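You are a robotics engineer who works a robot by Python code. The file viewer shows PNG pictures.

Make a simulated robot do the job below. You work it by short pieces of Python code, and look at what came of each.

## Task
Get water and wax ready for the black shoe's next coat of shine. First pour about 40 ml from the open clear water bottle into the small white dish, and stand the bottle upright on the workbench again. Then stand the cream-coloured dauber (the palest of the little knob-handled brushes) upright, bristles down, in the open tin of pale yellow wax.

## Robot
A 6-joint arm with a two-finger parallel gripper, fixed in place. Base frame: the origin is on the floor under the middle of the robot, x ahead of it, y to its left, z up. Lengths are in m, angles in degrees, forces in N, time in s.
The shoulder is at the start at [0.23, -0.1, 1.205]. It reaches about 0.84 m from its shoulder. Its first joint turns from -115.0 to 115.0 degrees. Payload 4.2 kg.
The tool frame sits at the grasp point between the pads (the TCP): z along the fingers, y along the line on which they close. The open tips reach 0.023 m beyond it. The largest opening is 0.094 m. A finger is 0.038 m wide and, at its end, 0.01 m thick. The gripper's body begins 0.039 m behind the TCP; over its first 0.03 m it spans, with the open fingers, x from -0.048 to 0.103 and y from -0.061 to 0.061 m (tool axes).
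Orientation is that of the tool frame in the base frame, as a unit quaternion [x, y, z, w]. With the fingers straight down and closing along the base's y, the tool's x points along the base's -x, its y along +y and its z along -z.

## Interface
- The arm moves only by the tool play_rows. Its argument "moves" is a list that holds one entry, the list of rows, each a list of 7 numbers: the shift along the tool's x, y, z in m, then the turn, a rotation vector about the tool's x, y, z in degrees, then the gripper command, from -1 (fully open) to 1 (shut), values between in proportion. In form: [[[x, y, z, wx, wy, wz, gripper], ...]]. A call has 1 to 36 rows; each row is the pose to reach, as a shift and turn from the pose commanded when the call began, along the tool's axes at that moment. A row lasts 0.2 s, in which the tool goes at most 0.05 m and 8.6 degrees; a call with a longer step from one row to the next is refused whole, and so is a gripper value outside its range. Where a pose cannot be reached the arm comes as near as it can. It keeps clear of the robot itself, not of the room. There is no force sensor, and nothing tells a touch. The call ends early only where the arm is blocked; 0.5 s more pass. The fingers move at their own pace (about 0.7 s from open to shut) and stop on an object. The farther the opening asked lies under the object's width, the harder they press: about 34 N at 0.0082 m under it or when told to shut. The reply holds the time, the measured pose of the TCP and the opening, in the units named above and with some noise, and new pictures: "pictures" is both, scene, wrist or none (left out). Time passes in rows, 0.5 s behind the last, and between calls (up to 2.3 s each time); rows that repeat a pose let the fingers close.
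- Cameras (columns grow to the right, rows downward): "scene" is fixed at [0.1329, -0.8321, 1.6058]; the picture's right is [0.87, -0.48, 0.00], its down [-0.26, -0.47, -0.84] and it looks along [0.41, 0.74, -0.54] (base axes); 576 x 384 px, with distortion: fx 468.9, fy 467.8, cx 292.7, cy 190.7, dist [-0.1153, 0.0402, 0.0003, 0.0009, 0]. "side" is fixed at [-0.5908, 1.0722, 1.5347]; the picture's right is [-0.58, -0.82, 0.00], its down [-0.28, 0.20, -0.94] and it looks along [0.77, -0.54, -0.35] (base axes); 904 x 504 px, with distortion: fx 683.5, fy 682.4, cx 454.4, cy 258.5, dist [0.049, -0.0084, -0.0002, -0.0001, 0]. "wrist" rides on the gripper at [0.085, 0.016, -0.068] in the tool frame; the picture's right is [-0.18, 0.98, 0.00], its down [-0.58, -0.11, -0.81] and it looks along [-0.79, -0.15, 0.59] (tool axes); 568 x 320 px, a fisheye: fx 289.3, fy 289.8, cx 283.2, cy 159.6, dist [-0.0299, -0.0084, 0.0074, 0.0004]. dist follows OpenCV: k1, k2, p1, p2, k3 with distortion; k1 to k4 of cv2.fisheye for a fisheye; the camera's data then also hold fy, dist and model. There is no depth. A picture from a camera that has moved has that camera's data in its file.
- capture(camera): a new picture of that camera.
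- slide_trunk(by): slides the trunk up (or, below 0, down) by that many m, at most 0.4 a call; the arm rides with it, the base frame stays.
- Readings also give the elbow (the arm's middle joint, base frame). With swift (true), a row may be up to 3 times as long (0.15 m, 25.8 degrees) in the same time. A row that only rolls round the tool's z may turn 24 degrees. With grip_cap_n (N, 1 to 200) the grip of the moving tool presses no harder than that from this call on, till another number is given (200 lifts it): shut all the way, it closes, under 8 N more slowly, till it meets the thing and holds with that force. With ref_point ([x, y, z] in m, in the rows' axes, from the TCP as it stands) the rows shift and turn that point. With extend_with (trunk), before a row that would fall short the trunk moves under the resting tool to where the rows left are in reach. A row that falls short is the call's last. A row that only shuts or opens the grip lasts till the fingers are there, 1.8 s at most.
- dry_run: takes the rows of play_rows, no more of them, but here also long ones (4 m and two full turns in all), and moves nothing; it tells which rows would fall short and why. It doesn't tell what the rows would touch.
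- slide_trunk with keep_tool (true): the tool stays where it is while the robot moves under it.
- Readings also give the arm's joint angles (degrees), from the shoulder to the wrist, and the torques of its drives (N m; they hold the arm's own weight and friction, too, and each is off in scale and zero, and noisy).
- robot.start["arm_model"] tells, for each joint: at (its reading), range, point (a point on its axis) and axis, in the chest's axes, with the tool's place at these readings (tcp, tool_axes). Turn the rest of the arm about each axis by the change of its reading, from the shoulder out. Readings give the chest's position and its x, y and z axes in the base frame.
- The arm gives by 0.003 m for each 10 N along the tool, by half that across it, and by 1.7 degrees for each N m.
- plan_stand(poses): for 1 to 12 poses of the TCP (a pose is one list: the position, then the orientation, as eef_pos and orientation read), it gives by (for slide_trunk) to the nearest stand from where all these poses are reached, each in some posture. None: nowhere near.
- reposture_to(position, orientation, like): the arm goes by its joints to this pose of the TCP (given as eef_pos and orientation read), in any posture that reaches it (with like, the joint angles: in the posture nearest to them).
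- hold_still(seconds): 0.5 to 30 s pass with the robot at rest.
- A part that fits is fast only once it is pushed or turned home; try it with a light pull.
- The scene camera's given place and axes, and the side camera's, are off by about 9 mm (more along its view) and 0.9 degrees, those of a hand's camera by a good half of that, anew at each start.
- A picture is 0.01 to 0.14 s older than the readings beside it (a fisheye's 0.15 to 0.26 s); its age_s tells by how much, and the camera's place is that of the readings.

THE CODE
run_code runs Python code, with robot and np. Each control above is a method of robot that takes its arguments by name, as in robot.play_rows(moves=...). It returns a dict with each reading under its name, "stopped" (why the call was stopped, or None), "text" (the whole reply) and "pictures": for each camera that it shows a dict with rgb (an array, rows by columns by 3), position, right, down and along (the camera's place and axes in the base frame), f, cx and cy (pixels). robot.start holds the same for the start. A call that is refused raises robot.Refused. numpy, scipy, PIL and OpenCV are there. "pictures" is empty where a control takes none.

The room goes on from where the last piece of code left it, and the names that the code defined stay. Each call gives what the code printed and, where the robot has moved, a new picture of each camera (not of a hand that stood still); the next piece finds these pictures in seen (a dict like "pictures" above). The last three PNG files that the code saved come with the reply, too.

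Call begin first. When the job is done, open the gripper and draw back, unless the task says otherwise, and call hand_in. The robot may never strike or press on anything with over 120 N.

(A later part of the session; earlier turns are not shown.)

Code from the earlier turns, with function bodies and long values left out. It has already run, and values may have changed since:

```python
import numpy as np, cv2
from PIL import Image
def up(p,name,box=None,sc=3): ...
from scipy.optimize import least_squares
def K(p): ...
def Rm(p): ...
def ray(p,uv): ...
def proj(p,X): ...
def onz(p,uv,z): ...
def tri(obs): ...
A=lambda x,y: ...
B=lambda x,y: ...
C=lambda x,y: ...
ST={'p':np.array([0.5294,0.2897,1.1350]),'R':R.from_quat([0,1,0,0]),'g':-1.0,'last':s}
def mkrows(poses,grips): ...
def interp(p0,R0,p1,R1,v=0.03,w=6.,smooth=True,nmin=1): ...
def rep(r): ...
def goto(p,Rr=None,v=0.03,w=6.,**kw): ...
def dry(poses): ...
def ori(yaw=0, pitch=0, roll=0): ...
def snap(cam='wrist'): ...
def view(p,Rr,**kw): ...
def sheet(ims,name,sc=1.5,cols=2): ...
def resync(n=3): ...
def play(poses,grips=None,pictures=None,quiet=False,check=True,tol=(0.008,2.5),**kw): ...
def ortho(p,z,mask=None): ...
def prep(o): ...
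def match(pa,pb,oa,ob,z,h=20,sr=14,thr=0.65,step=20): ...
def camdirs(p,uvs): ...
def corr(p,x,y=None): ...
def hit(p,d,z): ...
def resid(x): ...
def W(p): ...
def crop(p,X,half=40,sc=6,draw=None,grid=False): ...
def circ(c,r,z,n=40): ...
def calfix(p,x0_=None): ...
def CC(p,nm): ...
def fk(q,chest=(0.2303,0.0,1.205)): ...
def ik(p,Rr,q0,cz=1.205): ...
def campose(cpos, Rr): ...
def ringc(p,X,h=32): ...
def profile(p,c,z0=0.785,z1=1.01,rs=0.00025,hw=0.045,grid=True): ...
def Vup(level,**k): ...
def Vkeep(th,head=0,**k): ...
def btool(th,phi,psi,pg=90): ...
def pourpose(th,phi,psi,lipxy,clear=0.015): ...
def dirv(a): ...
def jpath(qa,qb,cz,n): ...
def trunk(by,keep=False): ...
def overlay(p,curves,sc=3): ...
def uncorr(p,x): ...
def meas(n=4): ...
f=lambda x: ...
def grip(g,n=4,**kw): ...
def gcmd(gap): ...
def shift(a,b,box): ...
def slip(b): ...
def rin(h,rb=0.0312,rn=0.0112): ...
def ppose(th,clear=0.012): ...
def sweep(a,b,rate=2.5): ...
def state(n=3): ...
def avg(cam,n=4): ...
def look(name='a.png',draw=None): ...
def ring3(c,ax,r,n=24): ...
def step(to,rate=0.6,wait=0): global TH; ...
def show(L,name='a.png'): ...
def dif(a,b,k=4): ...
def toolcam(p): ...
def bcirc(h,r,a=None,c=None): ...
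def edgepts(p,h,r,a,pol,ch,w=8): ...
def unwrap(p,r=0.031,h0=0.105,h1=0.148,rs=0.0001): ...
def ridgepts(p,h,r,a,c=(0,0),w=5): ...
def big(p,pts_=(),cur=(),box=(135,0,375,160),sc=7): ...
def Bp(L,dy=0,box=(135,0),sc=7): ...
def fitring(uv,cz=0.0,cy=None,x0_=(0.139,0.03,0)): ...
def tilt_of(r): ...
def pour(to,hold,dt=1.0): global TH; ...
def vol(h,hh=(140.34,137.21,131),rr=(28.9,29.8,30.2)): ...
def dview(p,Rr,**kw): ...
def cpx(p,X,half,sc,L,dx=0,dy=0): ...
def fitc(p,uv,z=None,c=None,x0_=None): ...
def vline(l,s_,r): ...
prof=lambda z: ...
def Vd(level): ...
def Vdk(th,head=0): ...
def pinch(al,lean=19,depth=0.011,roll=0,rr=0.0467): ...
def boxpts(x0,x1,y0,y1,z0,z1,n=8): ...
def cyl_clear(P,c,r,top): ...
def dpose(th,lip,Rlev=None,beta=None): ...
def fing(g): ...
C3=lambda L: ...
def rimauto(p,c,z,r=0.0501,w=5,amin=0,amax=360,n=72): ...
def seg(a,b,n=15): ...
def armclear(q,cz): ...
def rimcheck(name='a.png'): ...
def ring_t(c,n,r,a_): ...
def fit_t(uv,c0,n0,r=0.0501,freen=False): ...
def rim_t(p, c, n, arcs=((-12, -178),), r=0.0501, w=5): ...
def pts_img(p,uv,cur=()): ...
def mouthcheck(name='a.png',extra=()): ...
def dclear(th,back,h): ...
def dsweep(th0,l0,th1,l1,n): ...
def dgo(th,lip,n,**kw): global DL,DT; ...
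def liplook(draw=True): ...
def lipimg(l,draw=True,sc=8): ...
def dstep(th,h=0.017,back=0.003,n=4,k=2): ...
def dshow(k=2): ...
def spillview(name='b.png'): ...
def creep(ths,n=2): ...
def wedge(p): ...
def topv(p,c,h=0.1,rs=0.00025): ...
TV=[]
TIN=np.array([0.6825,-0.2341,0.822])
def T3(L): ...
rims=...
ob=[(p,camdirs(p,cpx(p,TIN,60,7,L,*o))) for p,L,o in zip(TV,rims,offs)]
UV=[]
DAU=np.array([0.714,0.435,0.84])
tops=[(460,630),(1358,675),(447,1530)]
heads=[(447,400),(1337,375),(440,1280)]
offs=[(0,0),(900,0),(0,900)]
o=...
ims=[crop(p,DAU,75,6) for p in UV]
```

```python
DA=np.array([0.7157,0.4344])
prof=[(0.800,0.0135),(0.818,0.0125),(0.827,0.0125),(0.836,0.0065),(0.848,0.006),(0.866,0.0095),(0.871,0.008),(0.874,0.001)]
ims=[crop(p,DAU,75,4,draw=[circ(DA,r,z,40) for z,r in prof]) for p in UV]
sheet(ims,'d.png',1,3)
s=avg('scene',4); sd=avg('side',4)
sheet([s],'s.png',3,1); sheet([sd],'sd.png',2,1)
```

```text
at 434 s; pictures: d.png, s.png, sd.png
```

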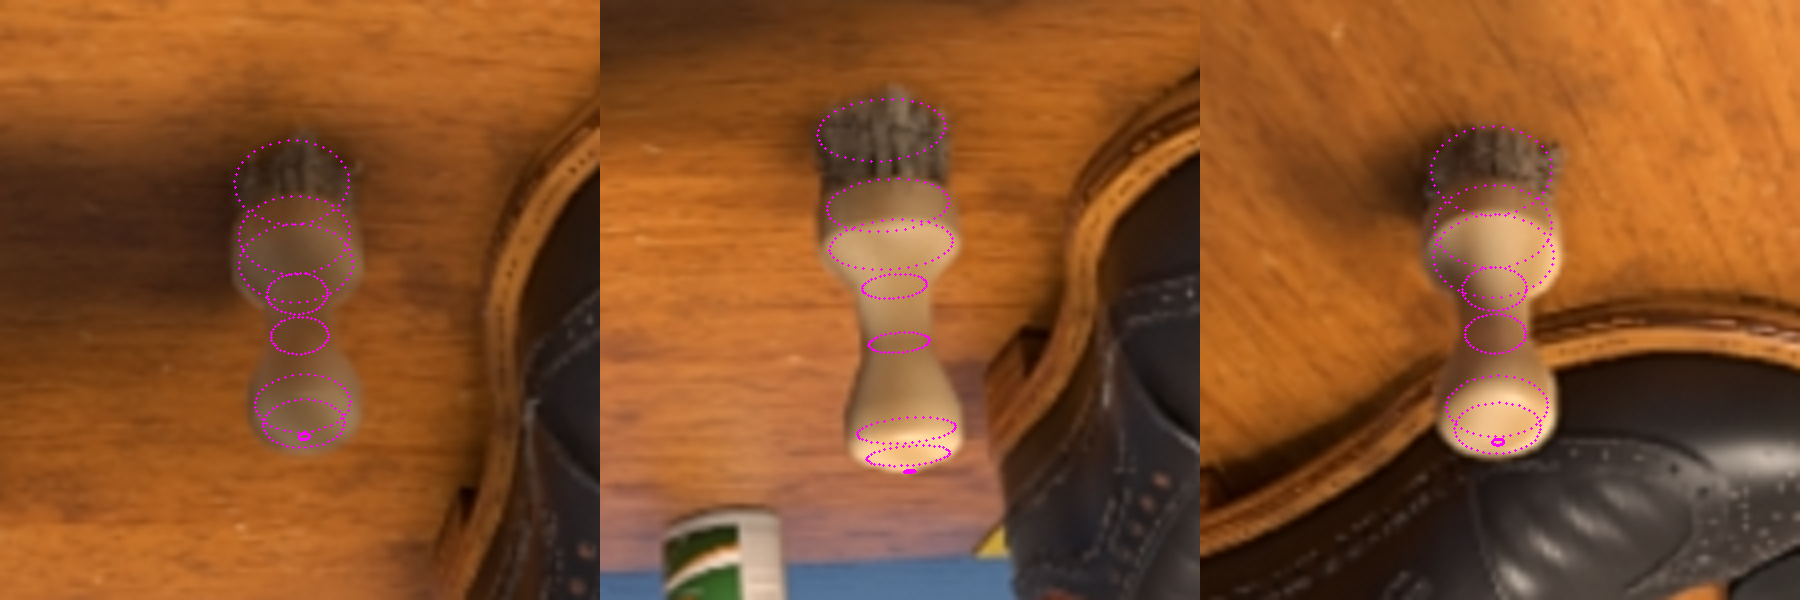

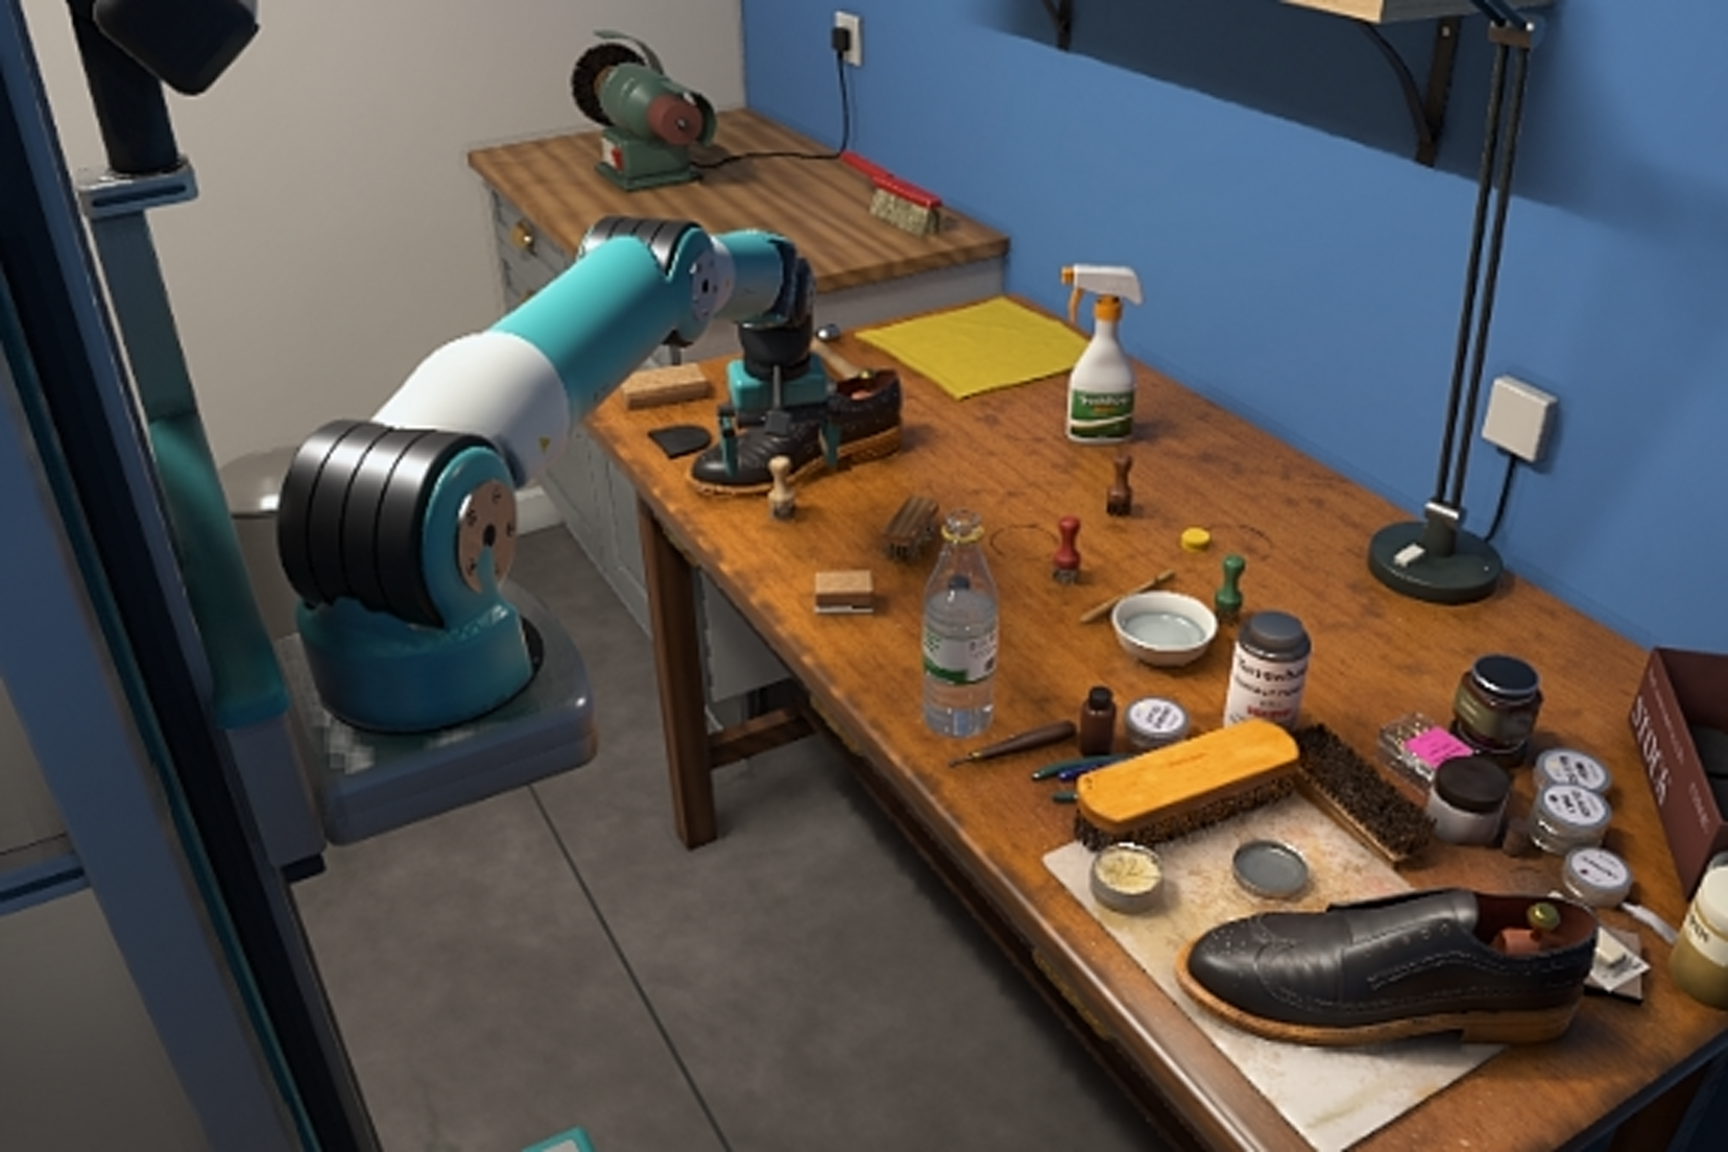

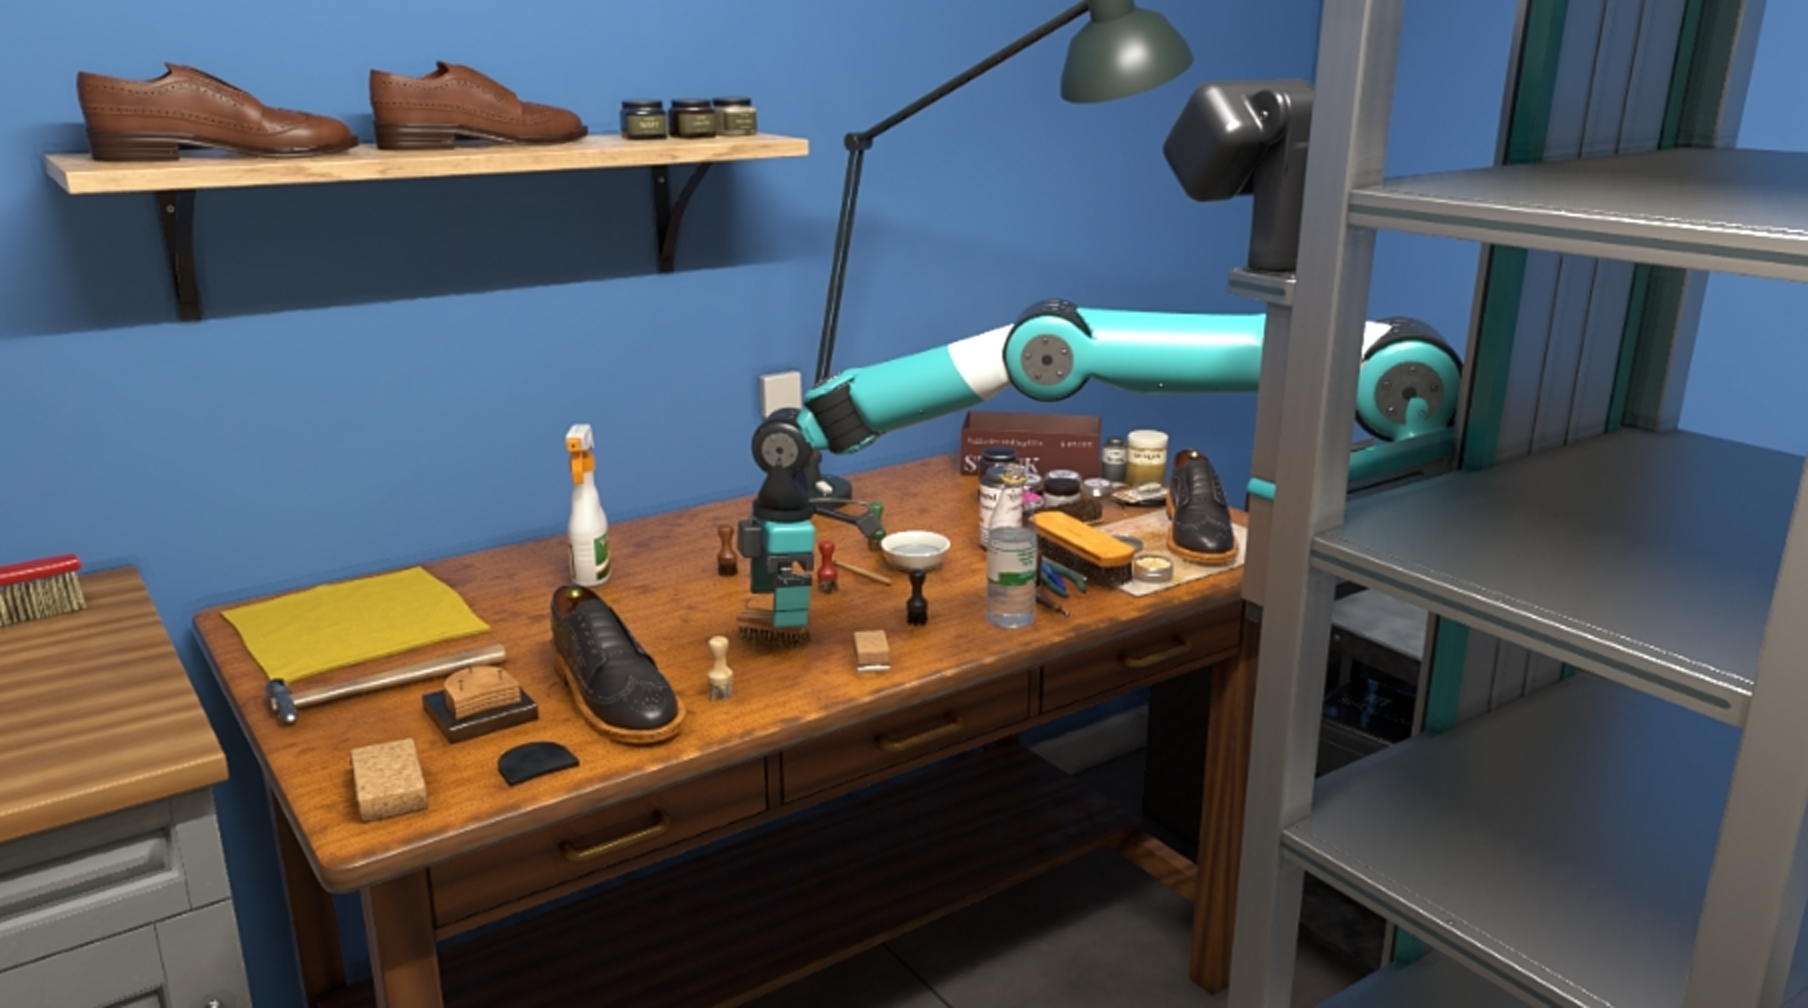

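```python
q0=np.radians([-44.6,81.3,0,37,-4.8,57.5,-26.4])
print(ST['last']['joint angles'] if 'joint angles' in ST['last'] else ST['last'].keys())
```

```text
[-44.6, 81.3, 0.0, 37.1, -4.8, 57.5, -26.4]
at 434 s; pictures: none, as the robot has not moved
```

```python
ims=[profile(p,DA,0.785,0.89,0.000125,0.03) for p in UV]
sheet(ims,'d.png',1,3)
```

```text
dist 0.18443741937350958 camz 1.0062769468960535
dist 0.21615825381006962 camz 0.9221711903897277
dist 0.17424864063577244 camz 0.9958278949840083
at 434 s; pictures: d.png
```

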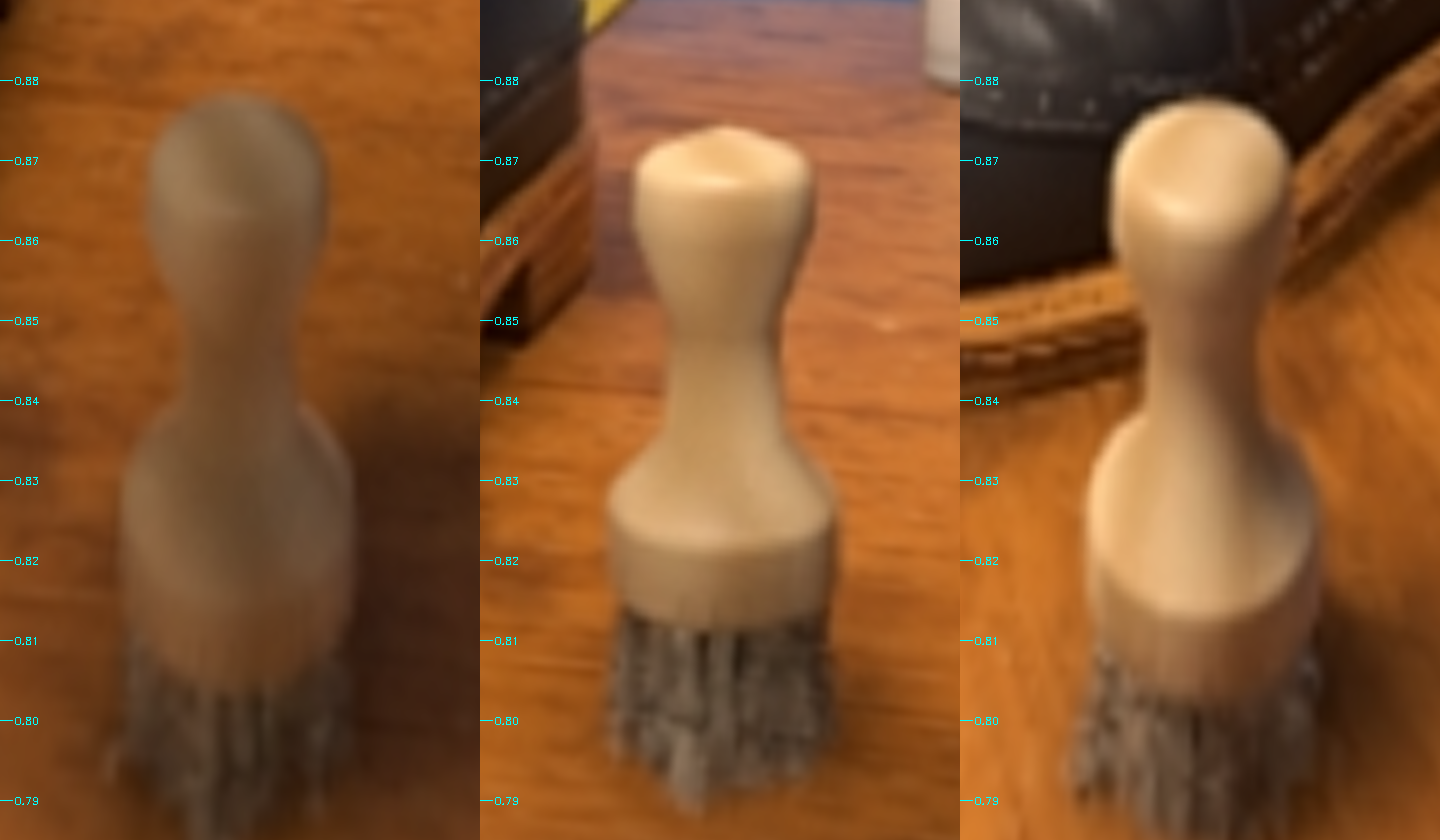

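```python
q0=np.array([-44.6,81.3,0,37,-4.8,57.5,-26.4])
TIN=np.array([0.6854,-0.235])
for cz in (1.205,1.12):
  for yaw in (48,60,75):
    for pit in (15,20,25,30):
        q,e=ik(np.r_[DA,0.864],ori(yaw,pit),q0,cz)
        q2,e2=ik(np.r_[DA,0.93],ori(yaw,pit),q0,cz)
        print(cz,yaw,pit,q.round(0),round(e,4),'|',q2[3].round(0),round(e2,4))
for cz in (1.205,1.12):
  for yaw in (-16,0,15):
    for pit in (20,25,30):
        q,e=ik(np.r_[TIN,0.884],ori(yaw,pit),np.array([16,50,0,100,0,30,0]),cz)
        print('tin',cz,yaw,pit,q.round(0),round(e,4))
```

```text
1.205 48 15 [-48.  99.   0.  13.  -0.  49.  -0.] 0.0766 | 13.0 0.045
1.205 48 20 [-48.  99.   0.  13.  -0.  45.  -0.] 0.0479 | 13.0 0.0144
1.205 48 25 [-48. 100.   0.  13.  -0.  41.  -0.] 0.0195 | 29.0 0.0
1.205 48 30 [-48.  95.   0.  24.  -0.  31.  -0.] 0.0 | 40.0 0.0
1.205 60 15 [-47.  99.   0.  13.  -5.  49.  -9.] 0.078 | 13.0 0.0472
1.205 60 20 [-46.  99.   0.  13.  -6.  45.  -8.] 0.0508 | 13.0 0.0186
1.205 60 25 [-46. 100.   0.  13.  -8.  41.  -8.] 0.0245 | 26.0 0.0
1.205 60 30 [-45.  99.   0.  16.  -9.  36.  -8.] 0.0 | 38.0 0.0
1.205 75 15 [-45.  99.   0.  13. -10.  49. -21.] 0.0863 | 14.0 0.0569
1.205 75 20 [-44.  99.   0.  13. -13.  46. -19.] 0.064 | 14.0 0.0344
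1.205 75 25 [-43.  99.   0.  14. -16.  42. -18.] 0.0446 | 14.0 0.0136
1.205 75 30 [-42. 100.   0.  14. -19.  37. -17.] 0.0264 | 25.0 0.0
1.12 48 15 [-48.  91.   0.  13.  -0.  58.  -0.] 0.0388 | 13.0 0.0268
1.12 48 20 [-48.  92.   0.  13.  -0.  55.  -0.] 0.0079 | 22.0 0.0
1.12 48 25 [-48.  83.   0.  32.  -0.  39.  -0.] 0.0 | 38.0 0.0
1.12 48 30 [-48.  79.   0.  42.  -0.  28.  -0.] 0.0 | 47.0 0.0
1.12 60 15 [-46.  91.   0.  13.  -6.  58.  -8.] 0.0411 | 13.0 0.0297
1.12 60 20 [-46.  92.   0.  13.  -8.  55.  -7.] 0.0124 | 13.0 0.0008
1.12 60 25 [-45.  84.   0.  30.  -8.  41.  -8.] 0.0 | 36.0 0.0
1.12 60 30 [-45.  80.   0.  40.  -9.  30.  -9.] 0.0 | 45.0 0.0
1.12 75 15 [-45.  91.   0.  14. -13.  58. -18.] 0.0512 | 15.0 0.0444
1.12 75 20 [-44.  91.   0.  14. -17.  54. -16.] 0.0289 | 15.0 0.0209
1.12 75 25 [-42.  91.   0.  15. -20.  50. -14.] 0.0078 | 22.0 0.0
1.12 75 30 [-42.  85.   0.  30. -20.  37. -17.] 0.0 | 37.0 0.0
tin 1.205 -16 20 [ 17.  60.   0. 109.  -0.  -9.  -1.] 0.0
tin 1.205 -16 25 [ 17.  60.   0. 112.  -0. -17.  -1.] 0.0
tin 1.205 -16 30 [ 17.  61.   0. 114.  -0. -25.  -1.] 0.0
tin 1.205 0 20 [ 20.  60.   0. 109.  -7.  -8. -20.] 0.0
tin 1.205 0 25 [ 21.  61.   0. 111.  -9. -15. -22.] 0.0
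tin 1.205 0 30 [ 23.  61.   0. 113. -12. -22. -24.] 0.0
tin 1.205 15 20 [ 23.  61.   0. 107. -12.  -4. -37.] 0.0
tin 1.205 15 25 [ 25.  61.   0. 109. -16. -10. -40.] 0.0
tin 1.205 15 30 [ 27.  62.   0. 111. -20. -15. -43.] 0.0
tin 1.12 -16 20 [ 17.  47.   0. 114.  -0.  -1.  -1.] 0.0
tin 1.12 -16 25 [ 17.  47.   0. 117.  -0.  -9.  -1.] 0.0
tin 1.12 -16 30 [ 17.  47.   0. 120.  -0. -17.  -1.] 0.0
tin 1.12 0 20 [ 20.  47.   0. 114.  -7.   0. -19.] 0.0
tin 1.12 0 25 [ 21.  47.   0. 116.  -9.  -7. -20.] 0.0
tin 1.12 0 30 [ 22.  48.   0. 119. -11. -14. -22.] 0.0
tin 1.12 15 20 [ 23.  48.   0. 112. -12.   4. -35.] 0.0
tin 1.12 15 25 [ 25.  48.   0. 114. -16.  -2. -38.] 0.0
tin 1.12 15 30 [ 27.  49.   0. 116. -20.  -8. -41.] 0.0
at 434 s; pictures: none, as the robot has not moved
```

```python
RG=ori(55,30); zt=RG.apply([0,0,1]); PG=np.r_[DA,0.867]
goto([0.66,0.355,0.96],RG)
trunk(-0.085,keep=True)
grip(gcmd(0.046),4)
v=dview(PG-0.06*zt,RG)
print(meas(2)[0],ST['p'])
prof=[(0.800,0.014),(0.818,0.014),(0.827,0.014),(0.848,0.0068),(0.862,0.011),(0.870,0.0105),(0.874,0.001)]
Image.fromarray(overlay(v,[circ(DA,r,z,40) for z,r in prof]+[PG+RG.apply(c) for c in fing(0.023)],3)).save('d.png')
```

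```text
t 436.0 pos [0.6602, 0.3553, 0.9608] err mm [0.2 0.3 0.8] deg [ 0.22  0.07 -0.18] gap 0.0936 q [-44.4, 61.3, 0.0, 82.0, -5.4, 6.9, -8.3] elbow [0.4615, 0.1261, 1.34]
t 437.8 pos [0.6602, 0.3551, 0.9612] err mm [0.2 0.1 1.2] deg [ 0.19  0.05 -0.08] gap 0.0936 q [-44.4, 51.6, 0.0, 84.3, -5.6, 14.5, -7.7] elbow [0.4437, 0.1059, 1.3104]
None [0.231, -0.001, 1.1212] [-0.715, 0.275]
t 439.1 pos [0.6603, 0.3551, 0.9608] err mm [0.3 0.1 0.8] deg [ 0.04  0.1  -0.09] gap 0.0454 q [-44.3, 51.7, 0.0, 84.2, -5.6, 14.4, -7.7] elbow [0.4437, 0.1059, 1.3104]
t 440.3 pos [0.6972, 0.4089, 0.9183] err mm [-1.3 -0.9 -0.7] deg [-0.02  0.23 -0.13] gap 0.0454 q [-45.8, 66.2, 0.0, 60.8, -5.2, 23.3, -5.8] elbow [0.4625, 0.1406, 1.2308]
[0.696  0.4103 0.92  ] [0.6985 0.4098 0.919 ]
at 442 s; pictures: scene, wrist, side, d.png
```

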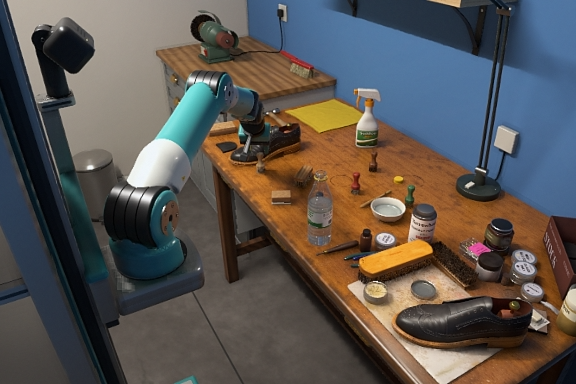

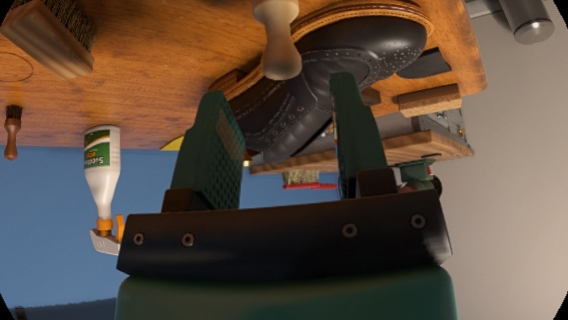

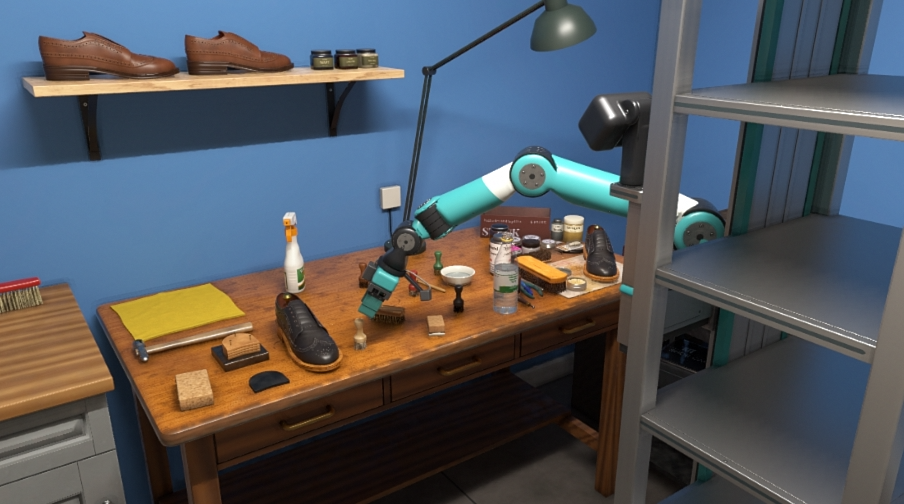

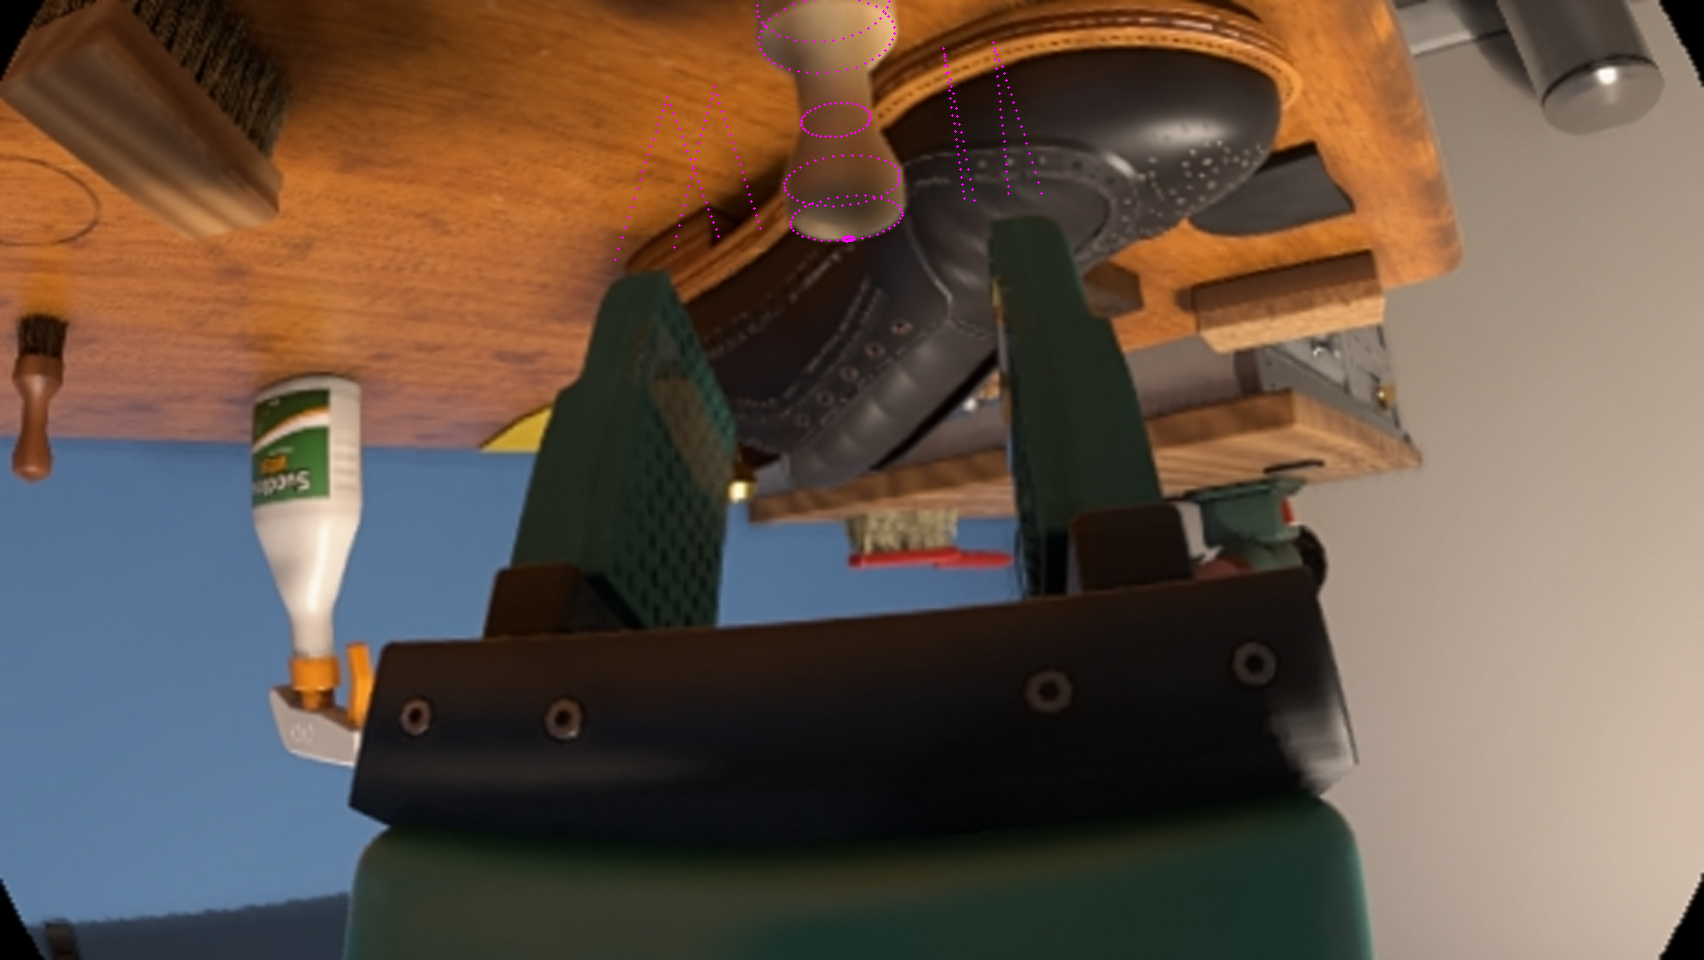

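```python
goto(PG-0.025*zt,RG,v=0.012)
v=dview(PG,RG,v=0.006)
m=meas(3); print(m[0],ST['p'],RG.inv().apply(m[0]-PG)*1000)
Image.fromarray(overlay(v,[circ(DA,r,z,40) for z,r in prof]+[m[0]+RG.apply(c) for c in fing(0.023)],3)).save('d.png')
s=avg('scene',4); sd=avg('side',4)
sheet([crop(s,DAU,40,10),crop(sd,DAU,40,10)],'s.png',1,2)
```

```text
t 443.3 pos [0.7081, 0.4243, 0.8887] err mm [-0.4  0.1  0. ] deg [ 0.14  0.15 -0.06] gap 0.0454 q [-45.9, 73.3, 0.0, 51.3, -5.2, 25.7, -5.5] elbow [0.468, 0.1472, 1.1898]
t 445.0 pos [0.717, 0.4346, 0.8669] err mm [ 1.3  0.2 -0.1] deg [ 0.14  0.15 -0.06] gap 0.0454 q [-46.0, 79.4, 0.0, 41.8, -5.3, 28.9, -5.1] elbow [0.4744, 0.1527, 1.1478]
[0.717  0.4345 0.867 ] [0.7157 0.4344 0.867 ] [-0.7167 -1.0075  0.4138]
at 447 s; pictures: scene, wrist, side, d.png, s.png
```

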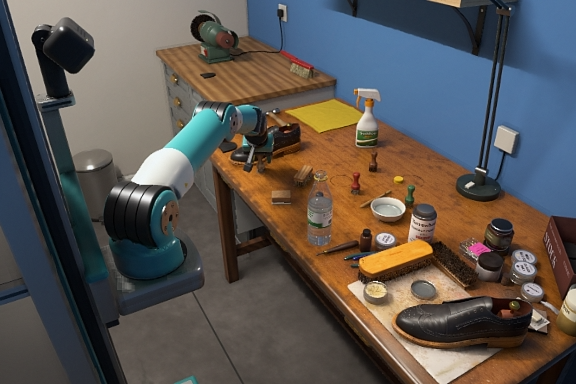

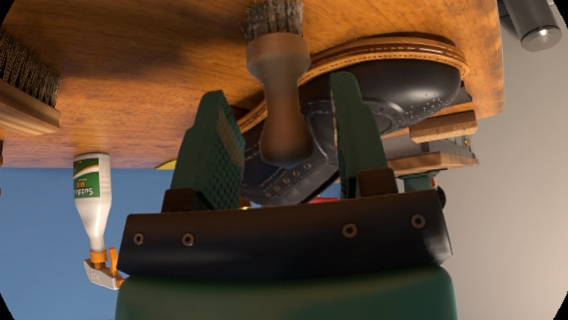

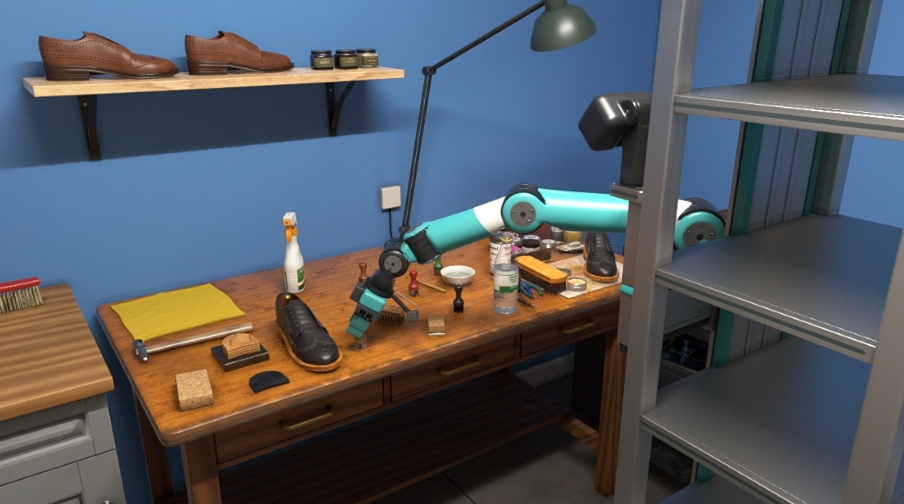

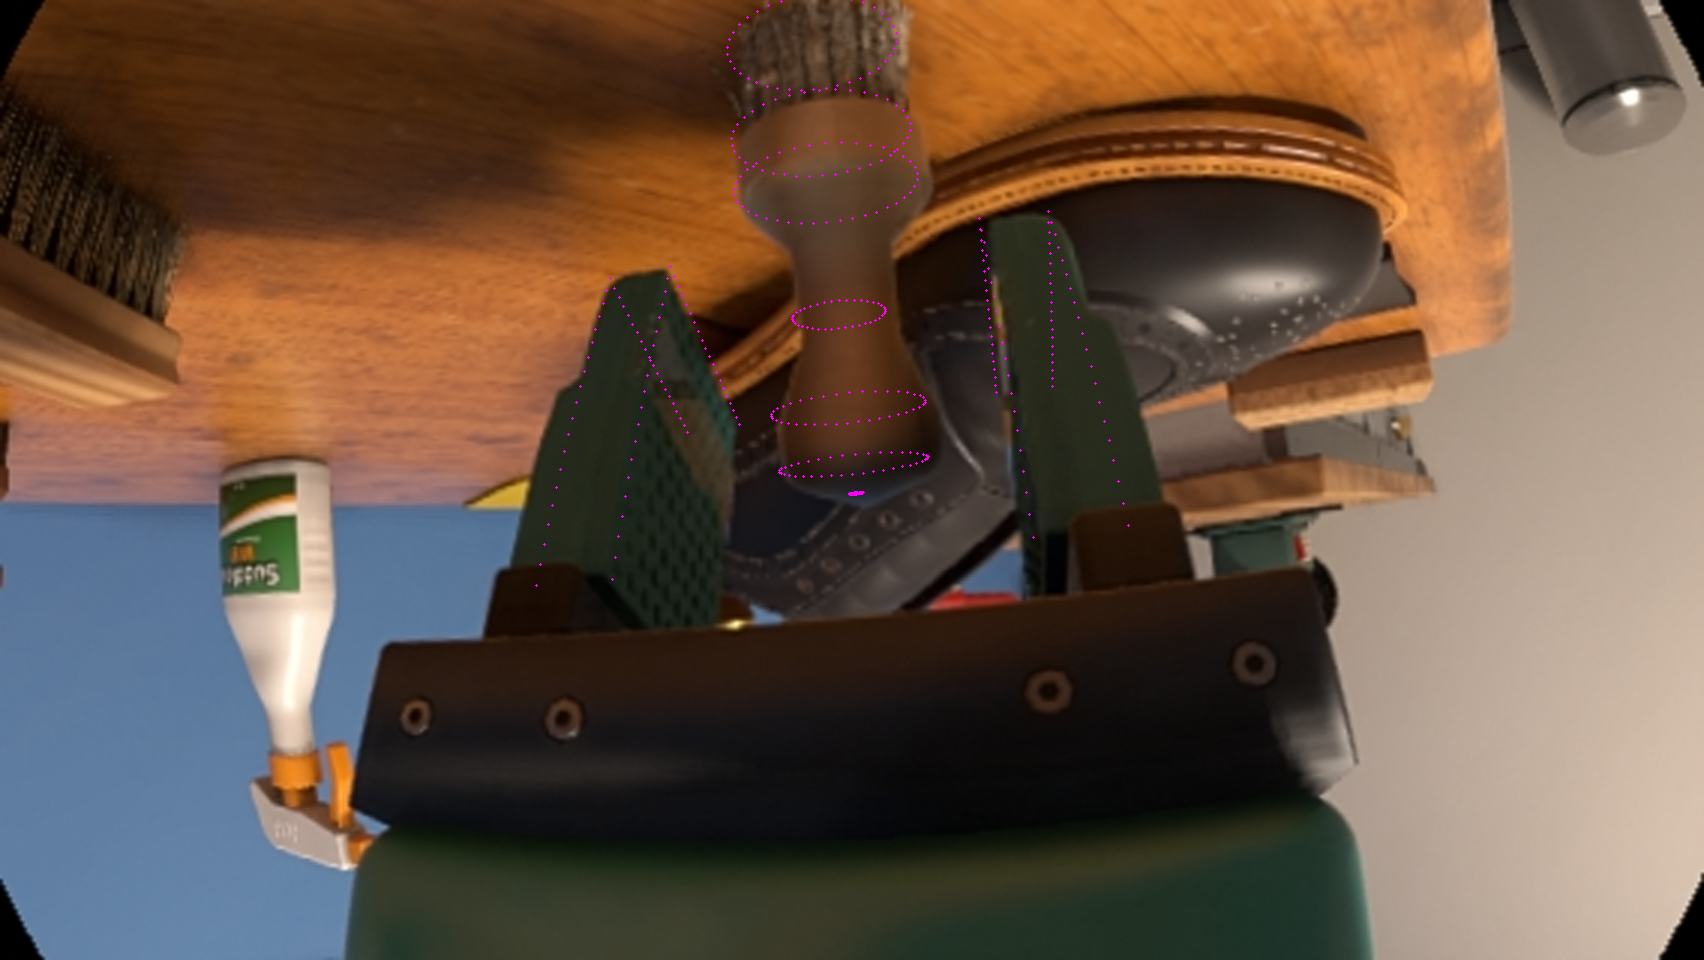

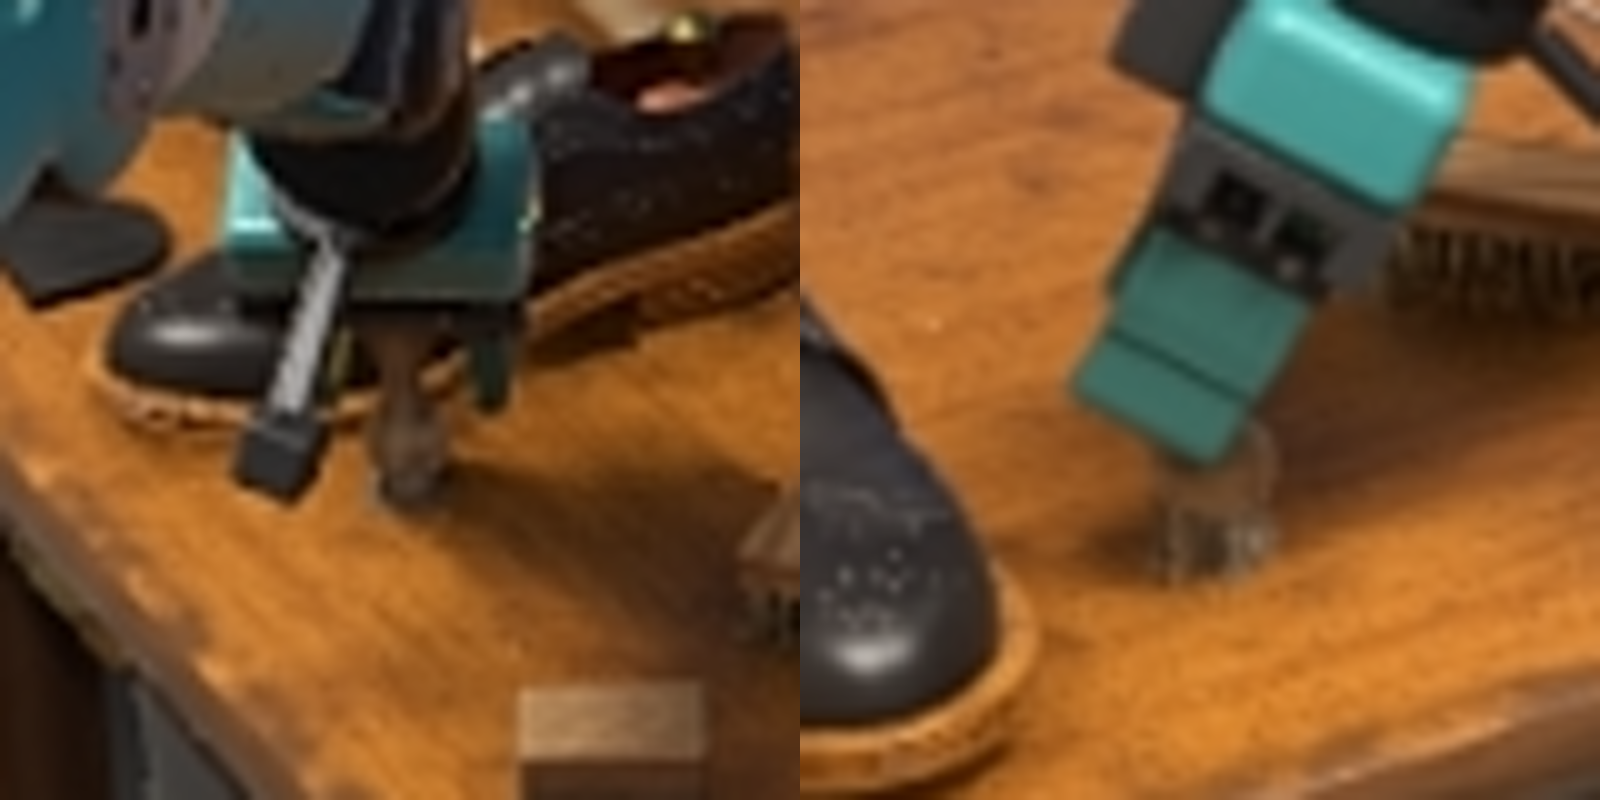

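```python
VG0=v
tc=toolcam(v)
Image.fromarray(crop(tc,np.array([0,0,0.008]),90,8,draw=[np.array([[0,y,0] for y in (-0.0227,-0.011,0,0.011,0.0227)])]+fing(0.0227)+[RG.inv().apply(circ([0,0],r,z-0.867,60)) for z,r in prof])).save('d.png')
```

```text
at 447 s; pictures: d.png
```

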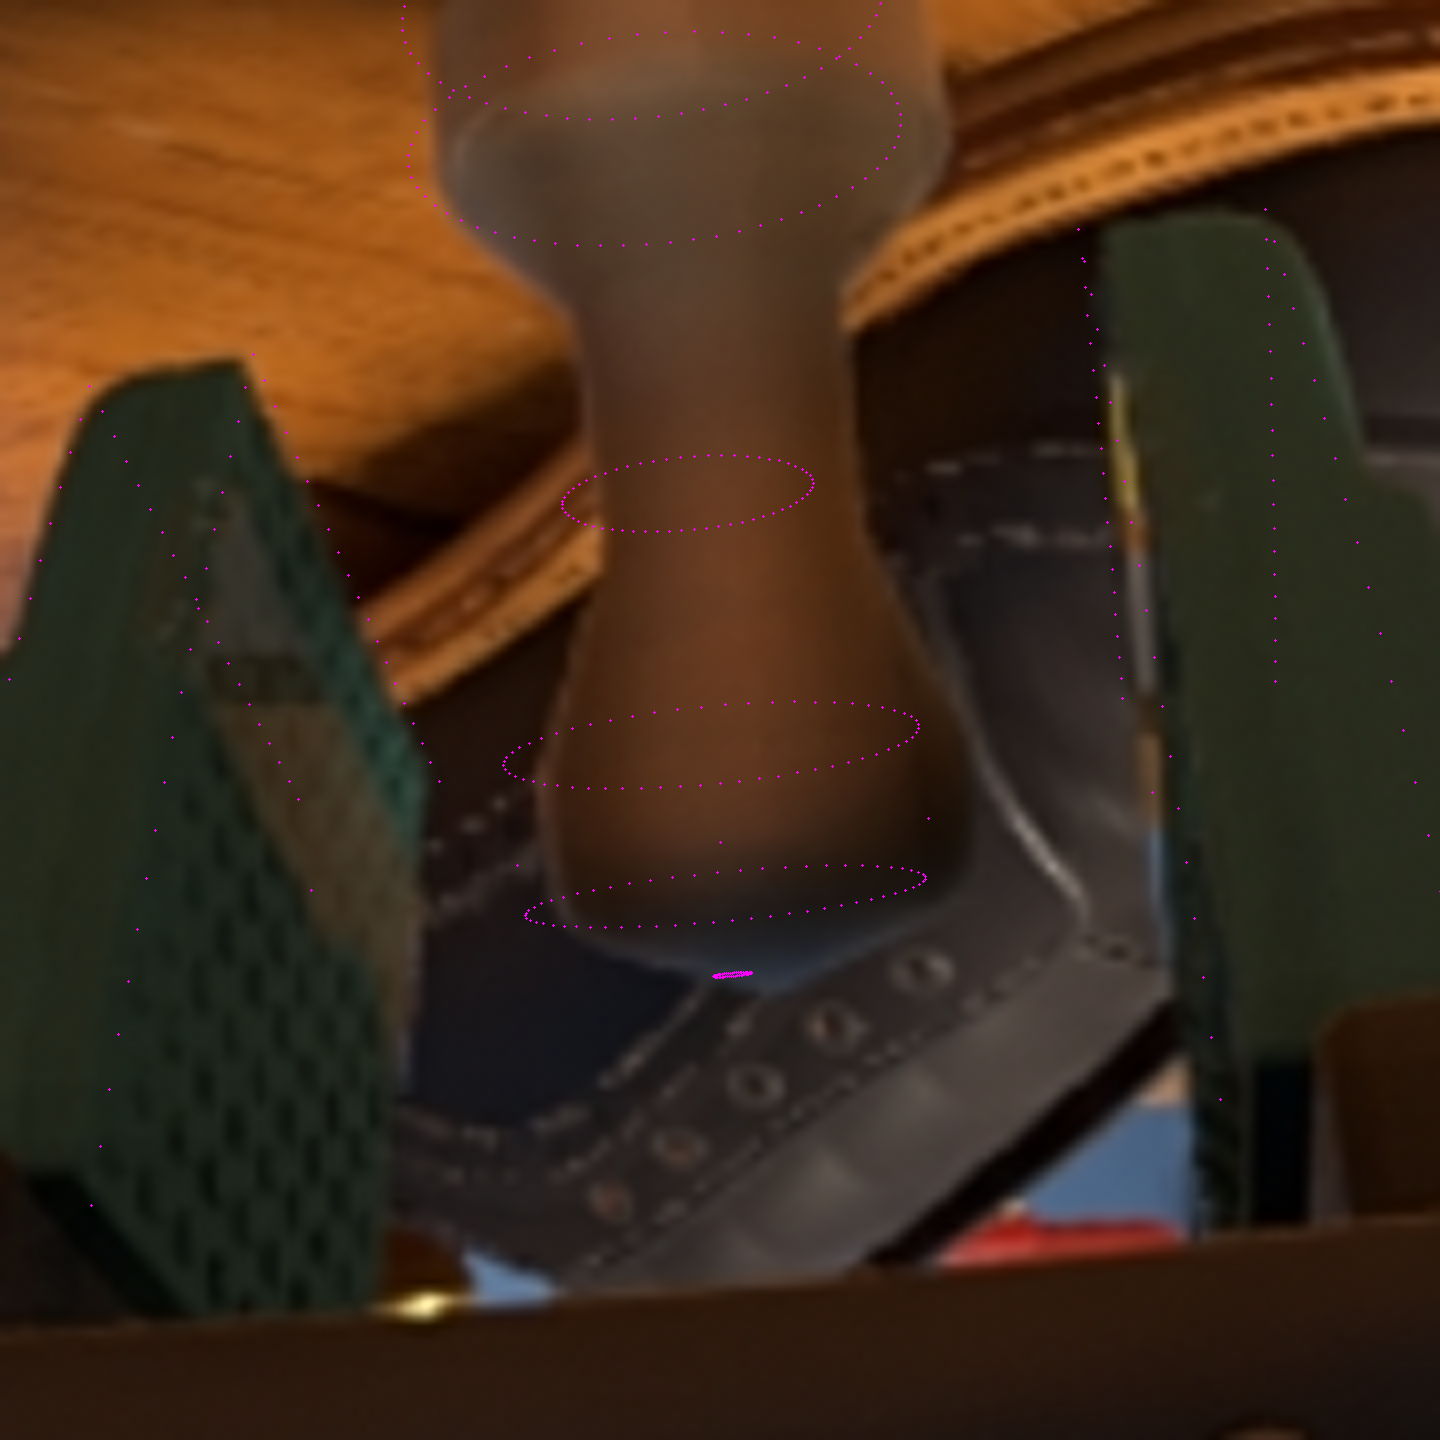

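```python
PG2=PG+RG.apply([0,0.0015,0])
goto(PG2,RG,v=0.002)
grip(gcmd(0.031),4)
ST['last']=robot.hold_still(seconds=0.5); v=avg('wrist',3); VG1=v
m=meas(2); print(m[0],RG.inv().apply(m[0]-PG)*1000)
def tv(v,hg,name='d.png',half=110,sc=6):
    tc=toolcam(v)
    im=crop(tc,np.array([0.006,0,0.015]),half,sc,draw=[np.array([[0,y,0] for y in (-hg,-0.011,0,0.011,hg)])]+fing(hg)+[RG.inv().apply(circ([0,0],r,z-0.867,60)) for z,r in prof])
    if name: Image.fromarray(im).save(name)
    return im
tv(v,0.0152);
```

```text
t 447.7 pos [0.7169, 0.4361, 0.868] err mm [2.4 0.8 1. ] deg [ 0.14  0.15 -0.06] gap 0.0454 q [-46.1, 79.6, 0.0, 41.4, -5.2, 29.1, -5.0] elbow [0.4734, 0.1548, 1.1509]
t 448.9 pos [0.7168, 0.4361, 0.8679] err mm [2.3 0.8 0.9] deg [ 0.14  0.15 -0.06] gap 0.0307 q [-46.1, 79.6, 0.0, 41.4, -5.2, 29.1, -5.0] elbow [0.4734, 0.1548, 1.1509]
[0.7168 0.4361 0.8679] [-2.2274  0.074   0.189 ]
at 450 s; pictures: scene, wrist, side, d.png
```

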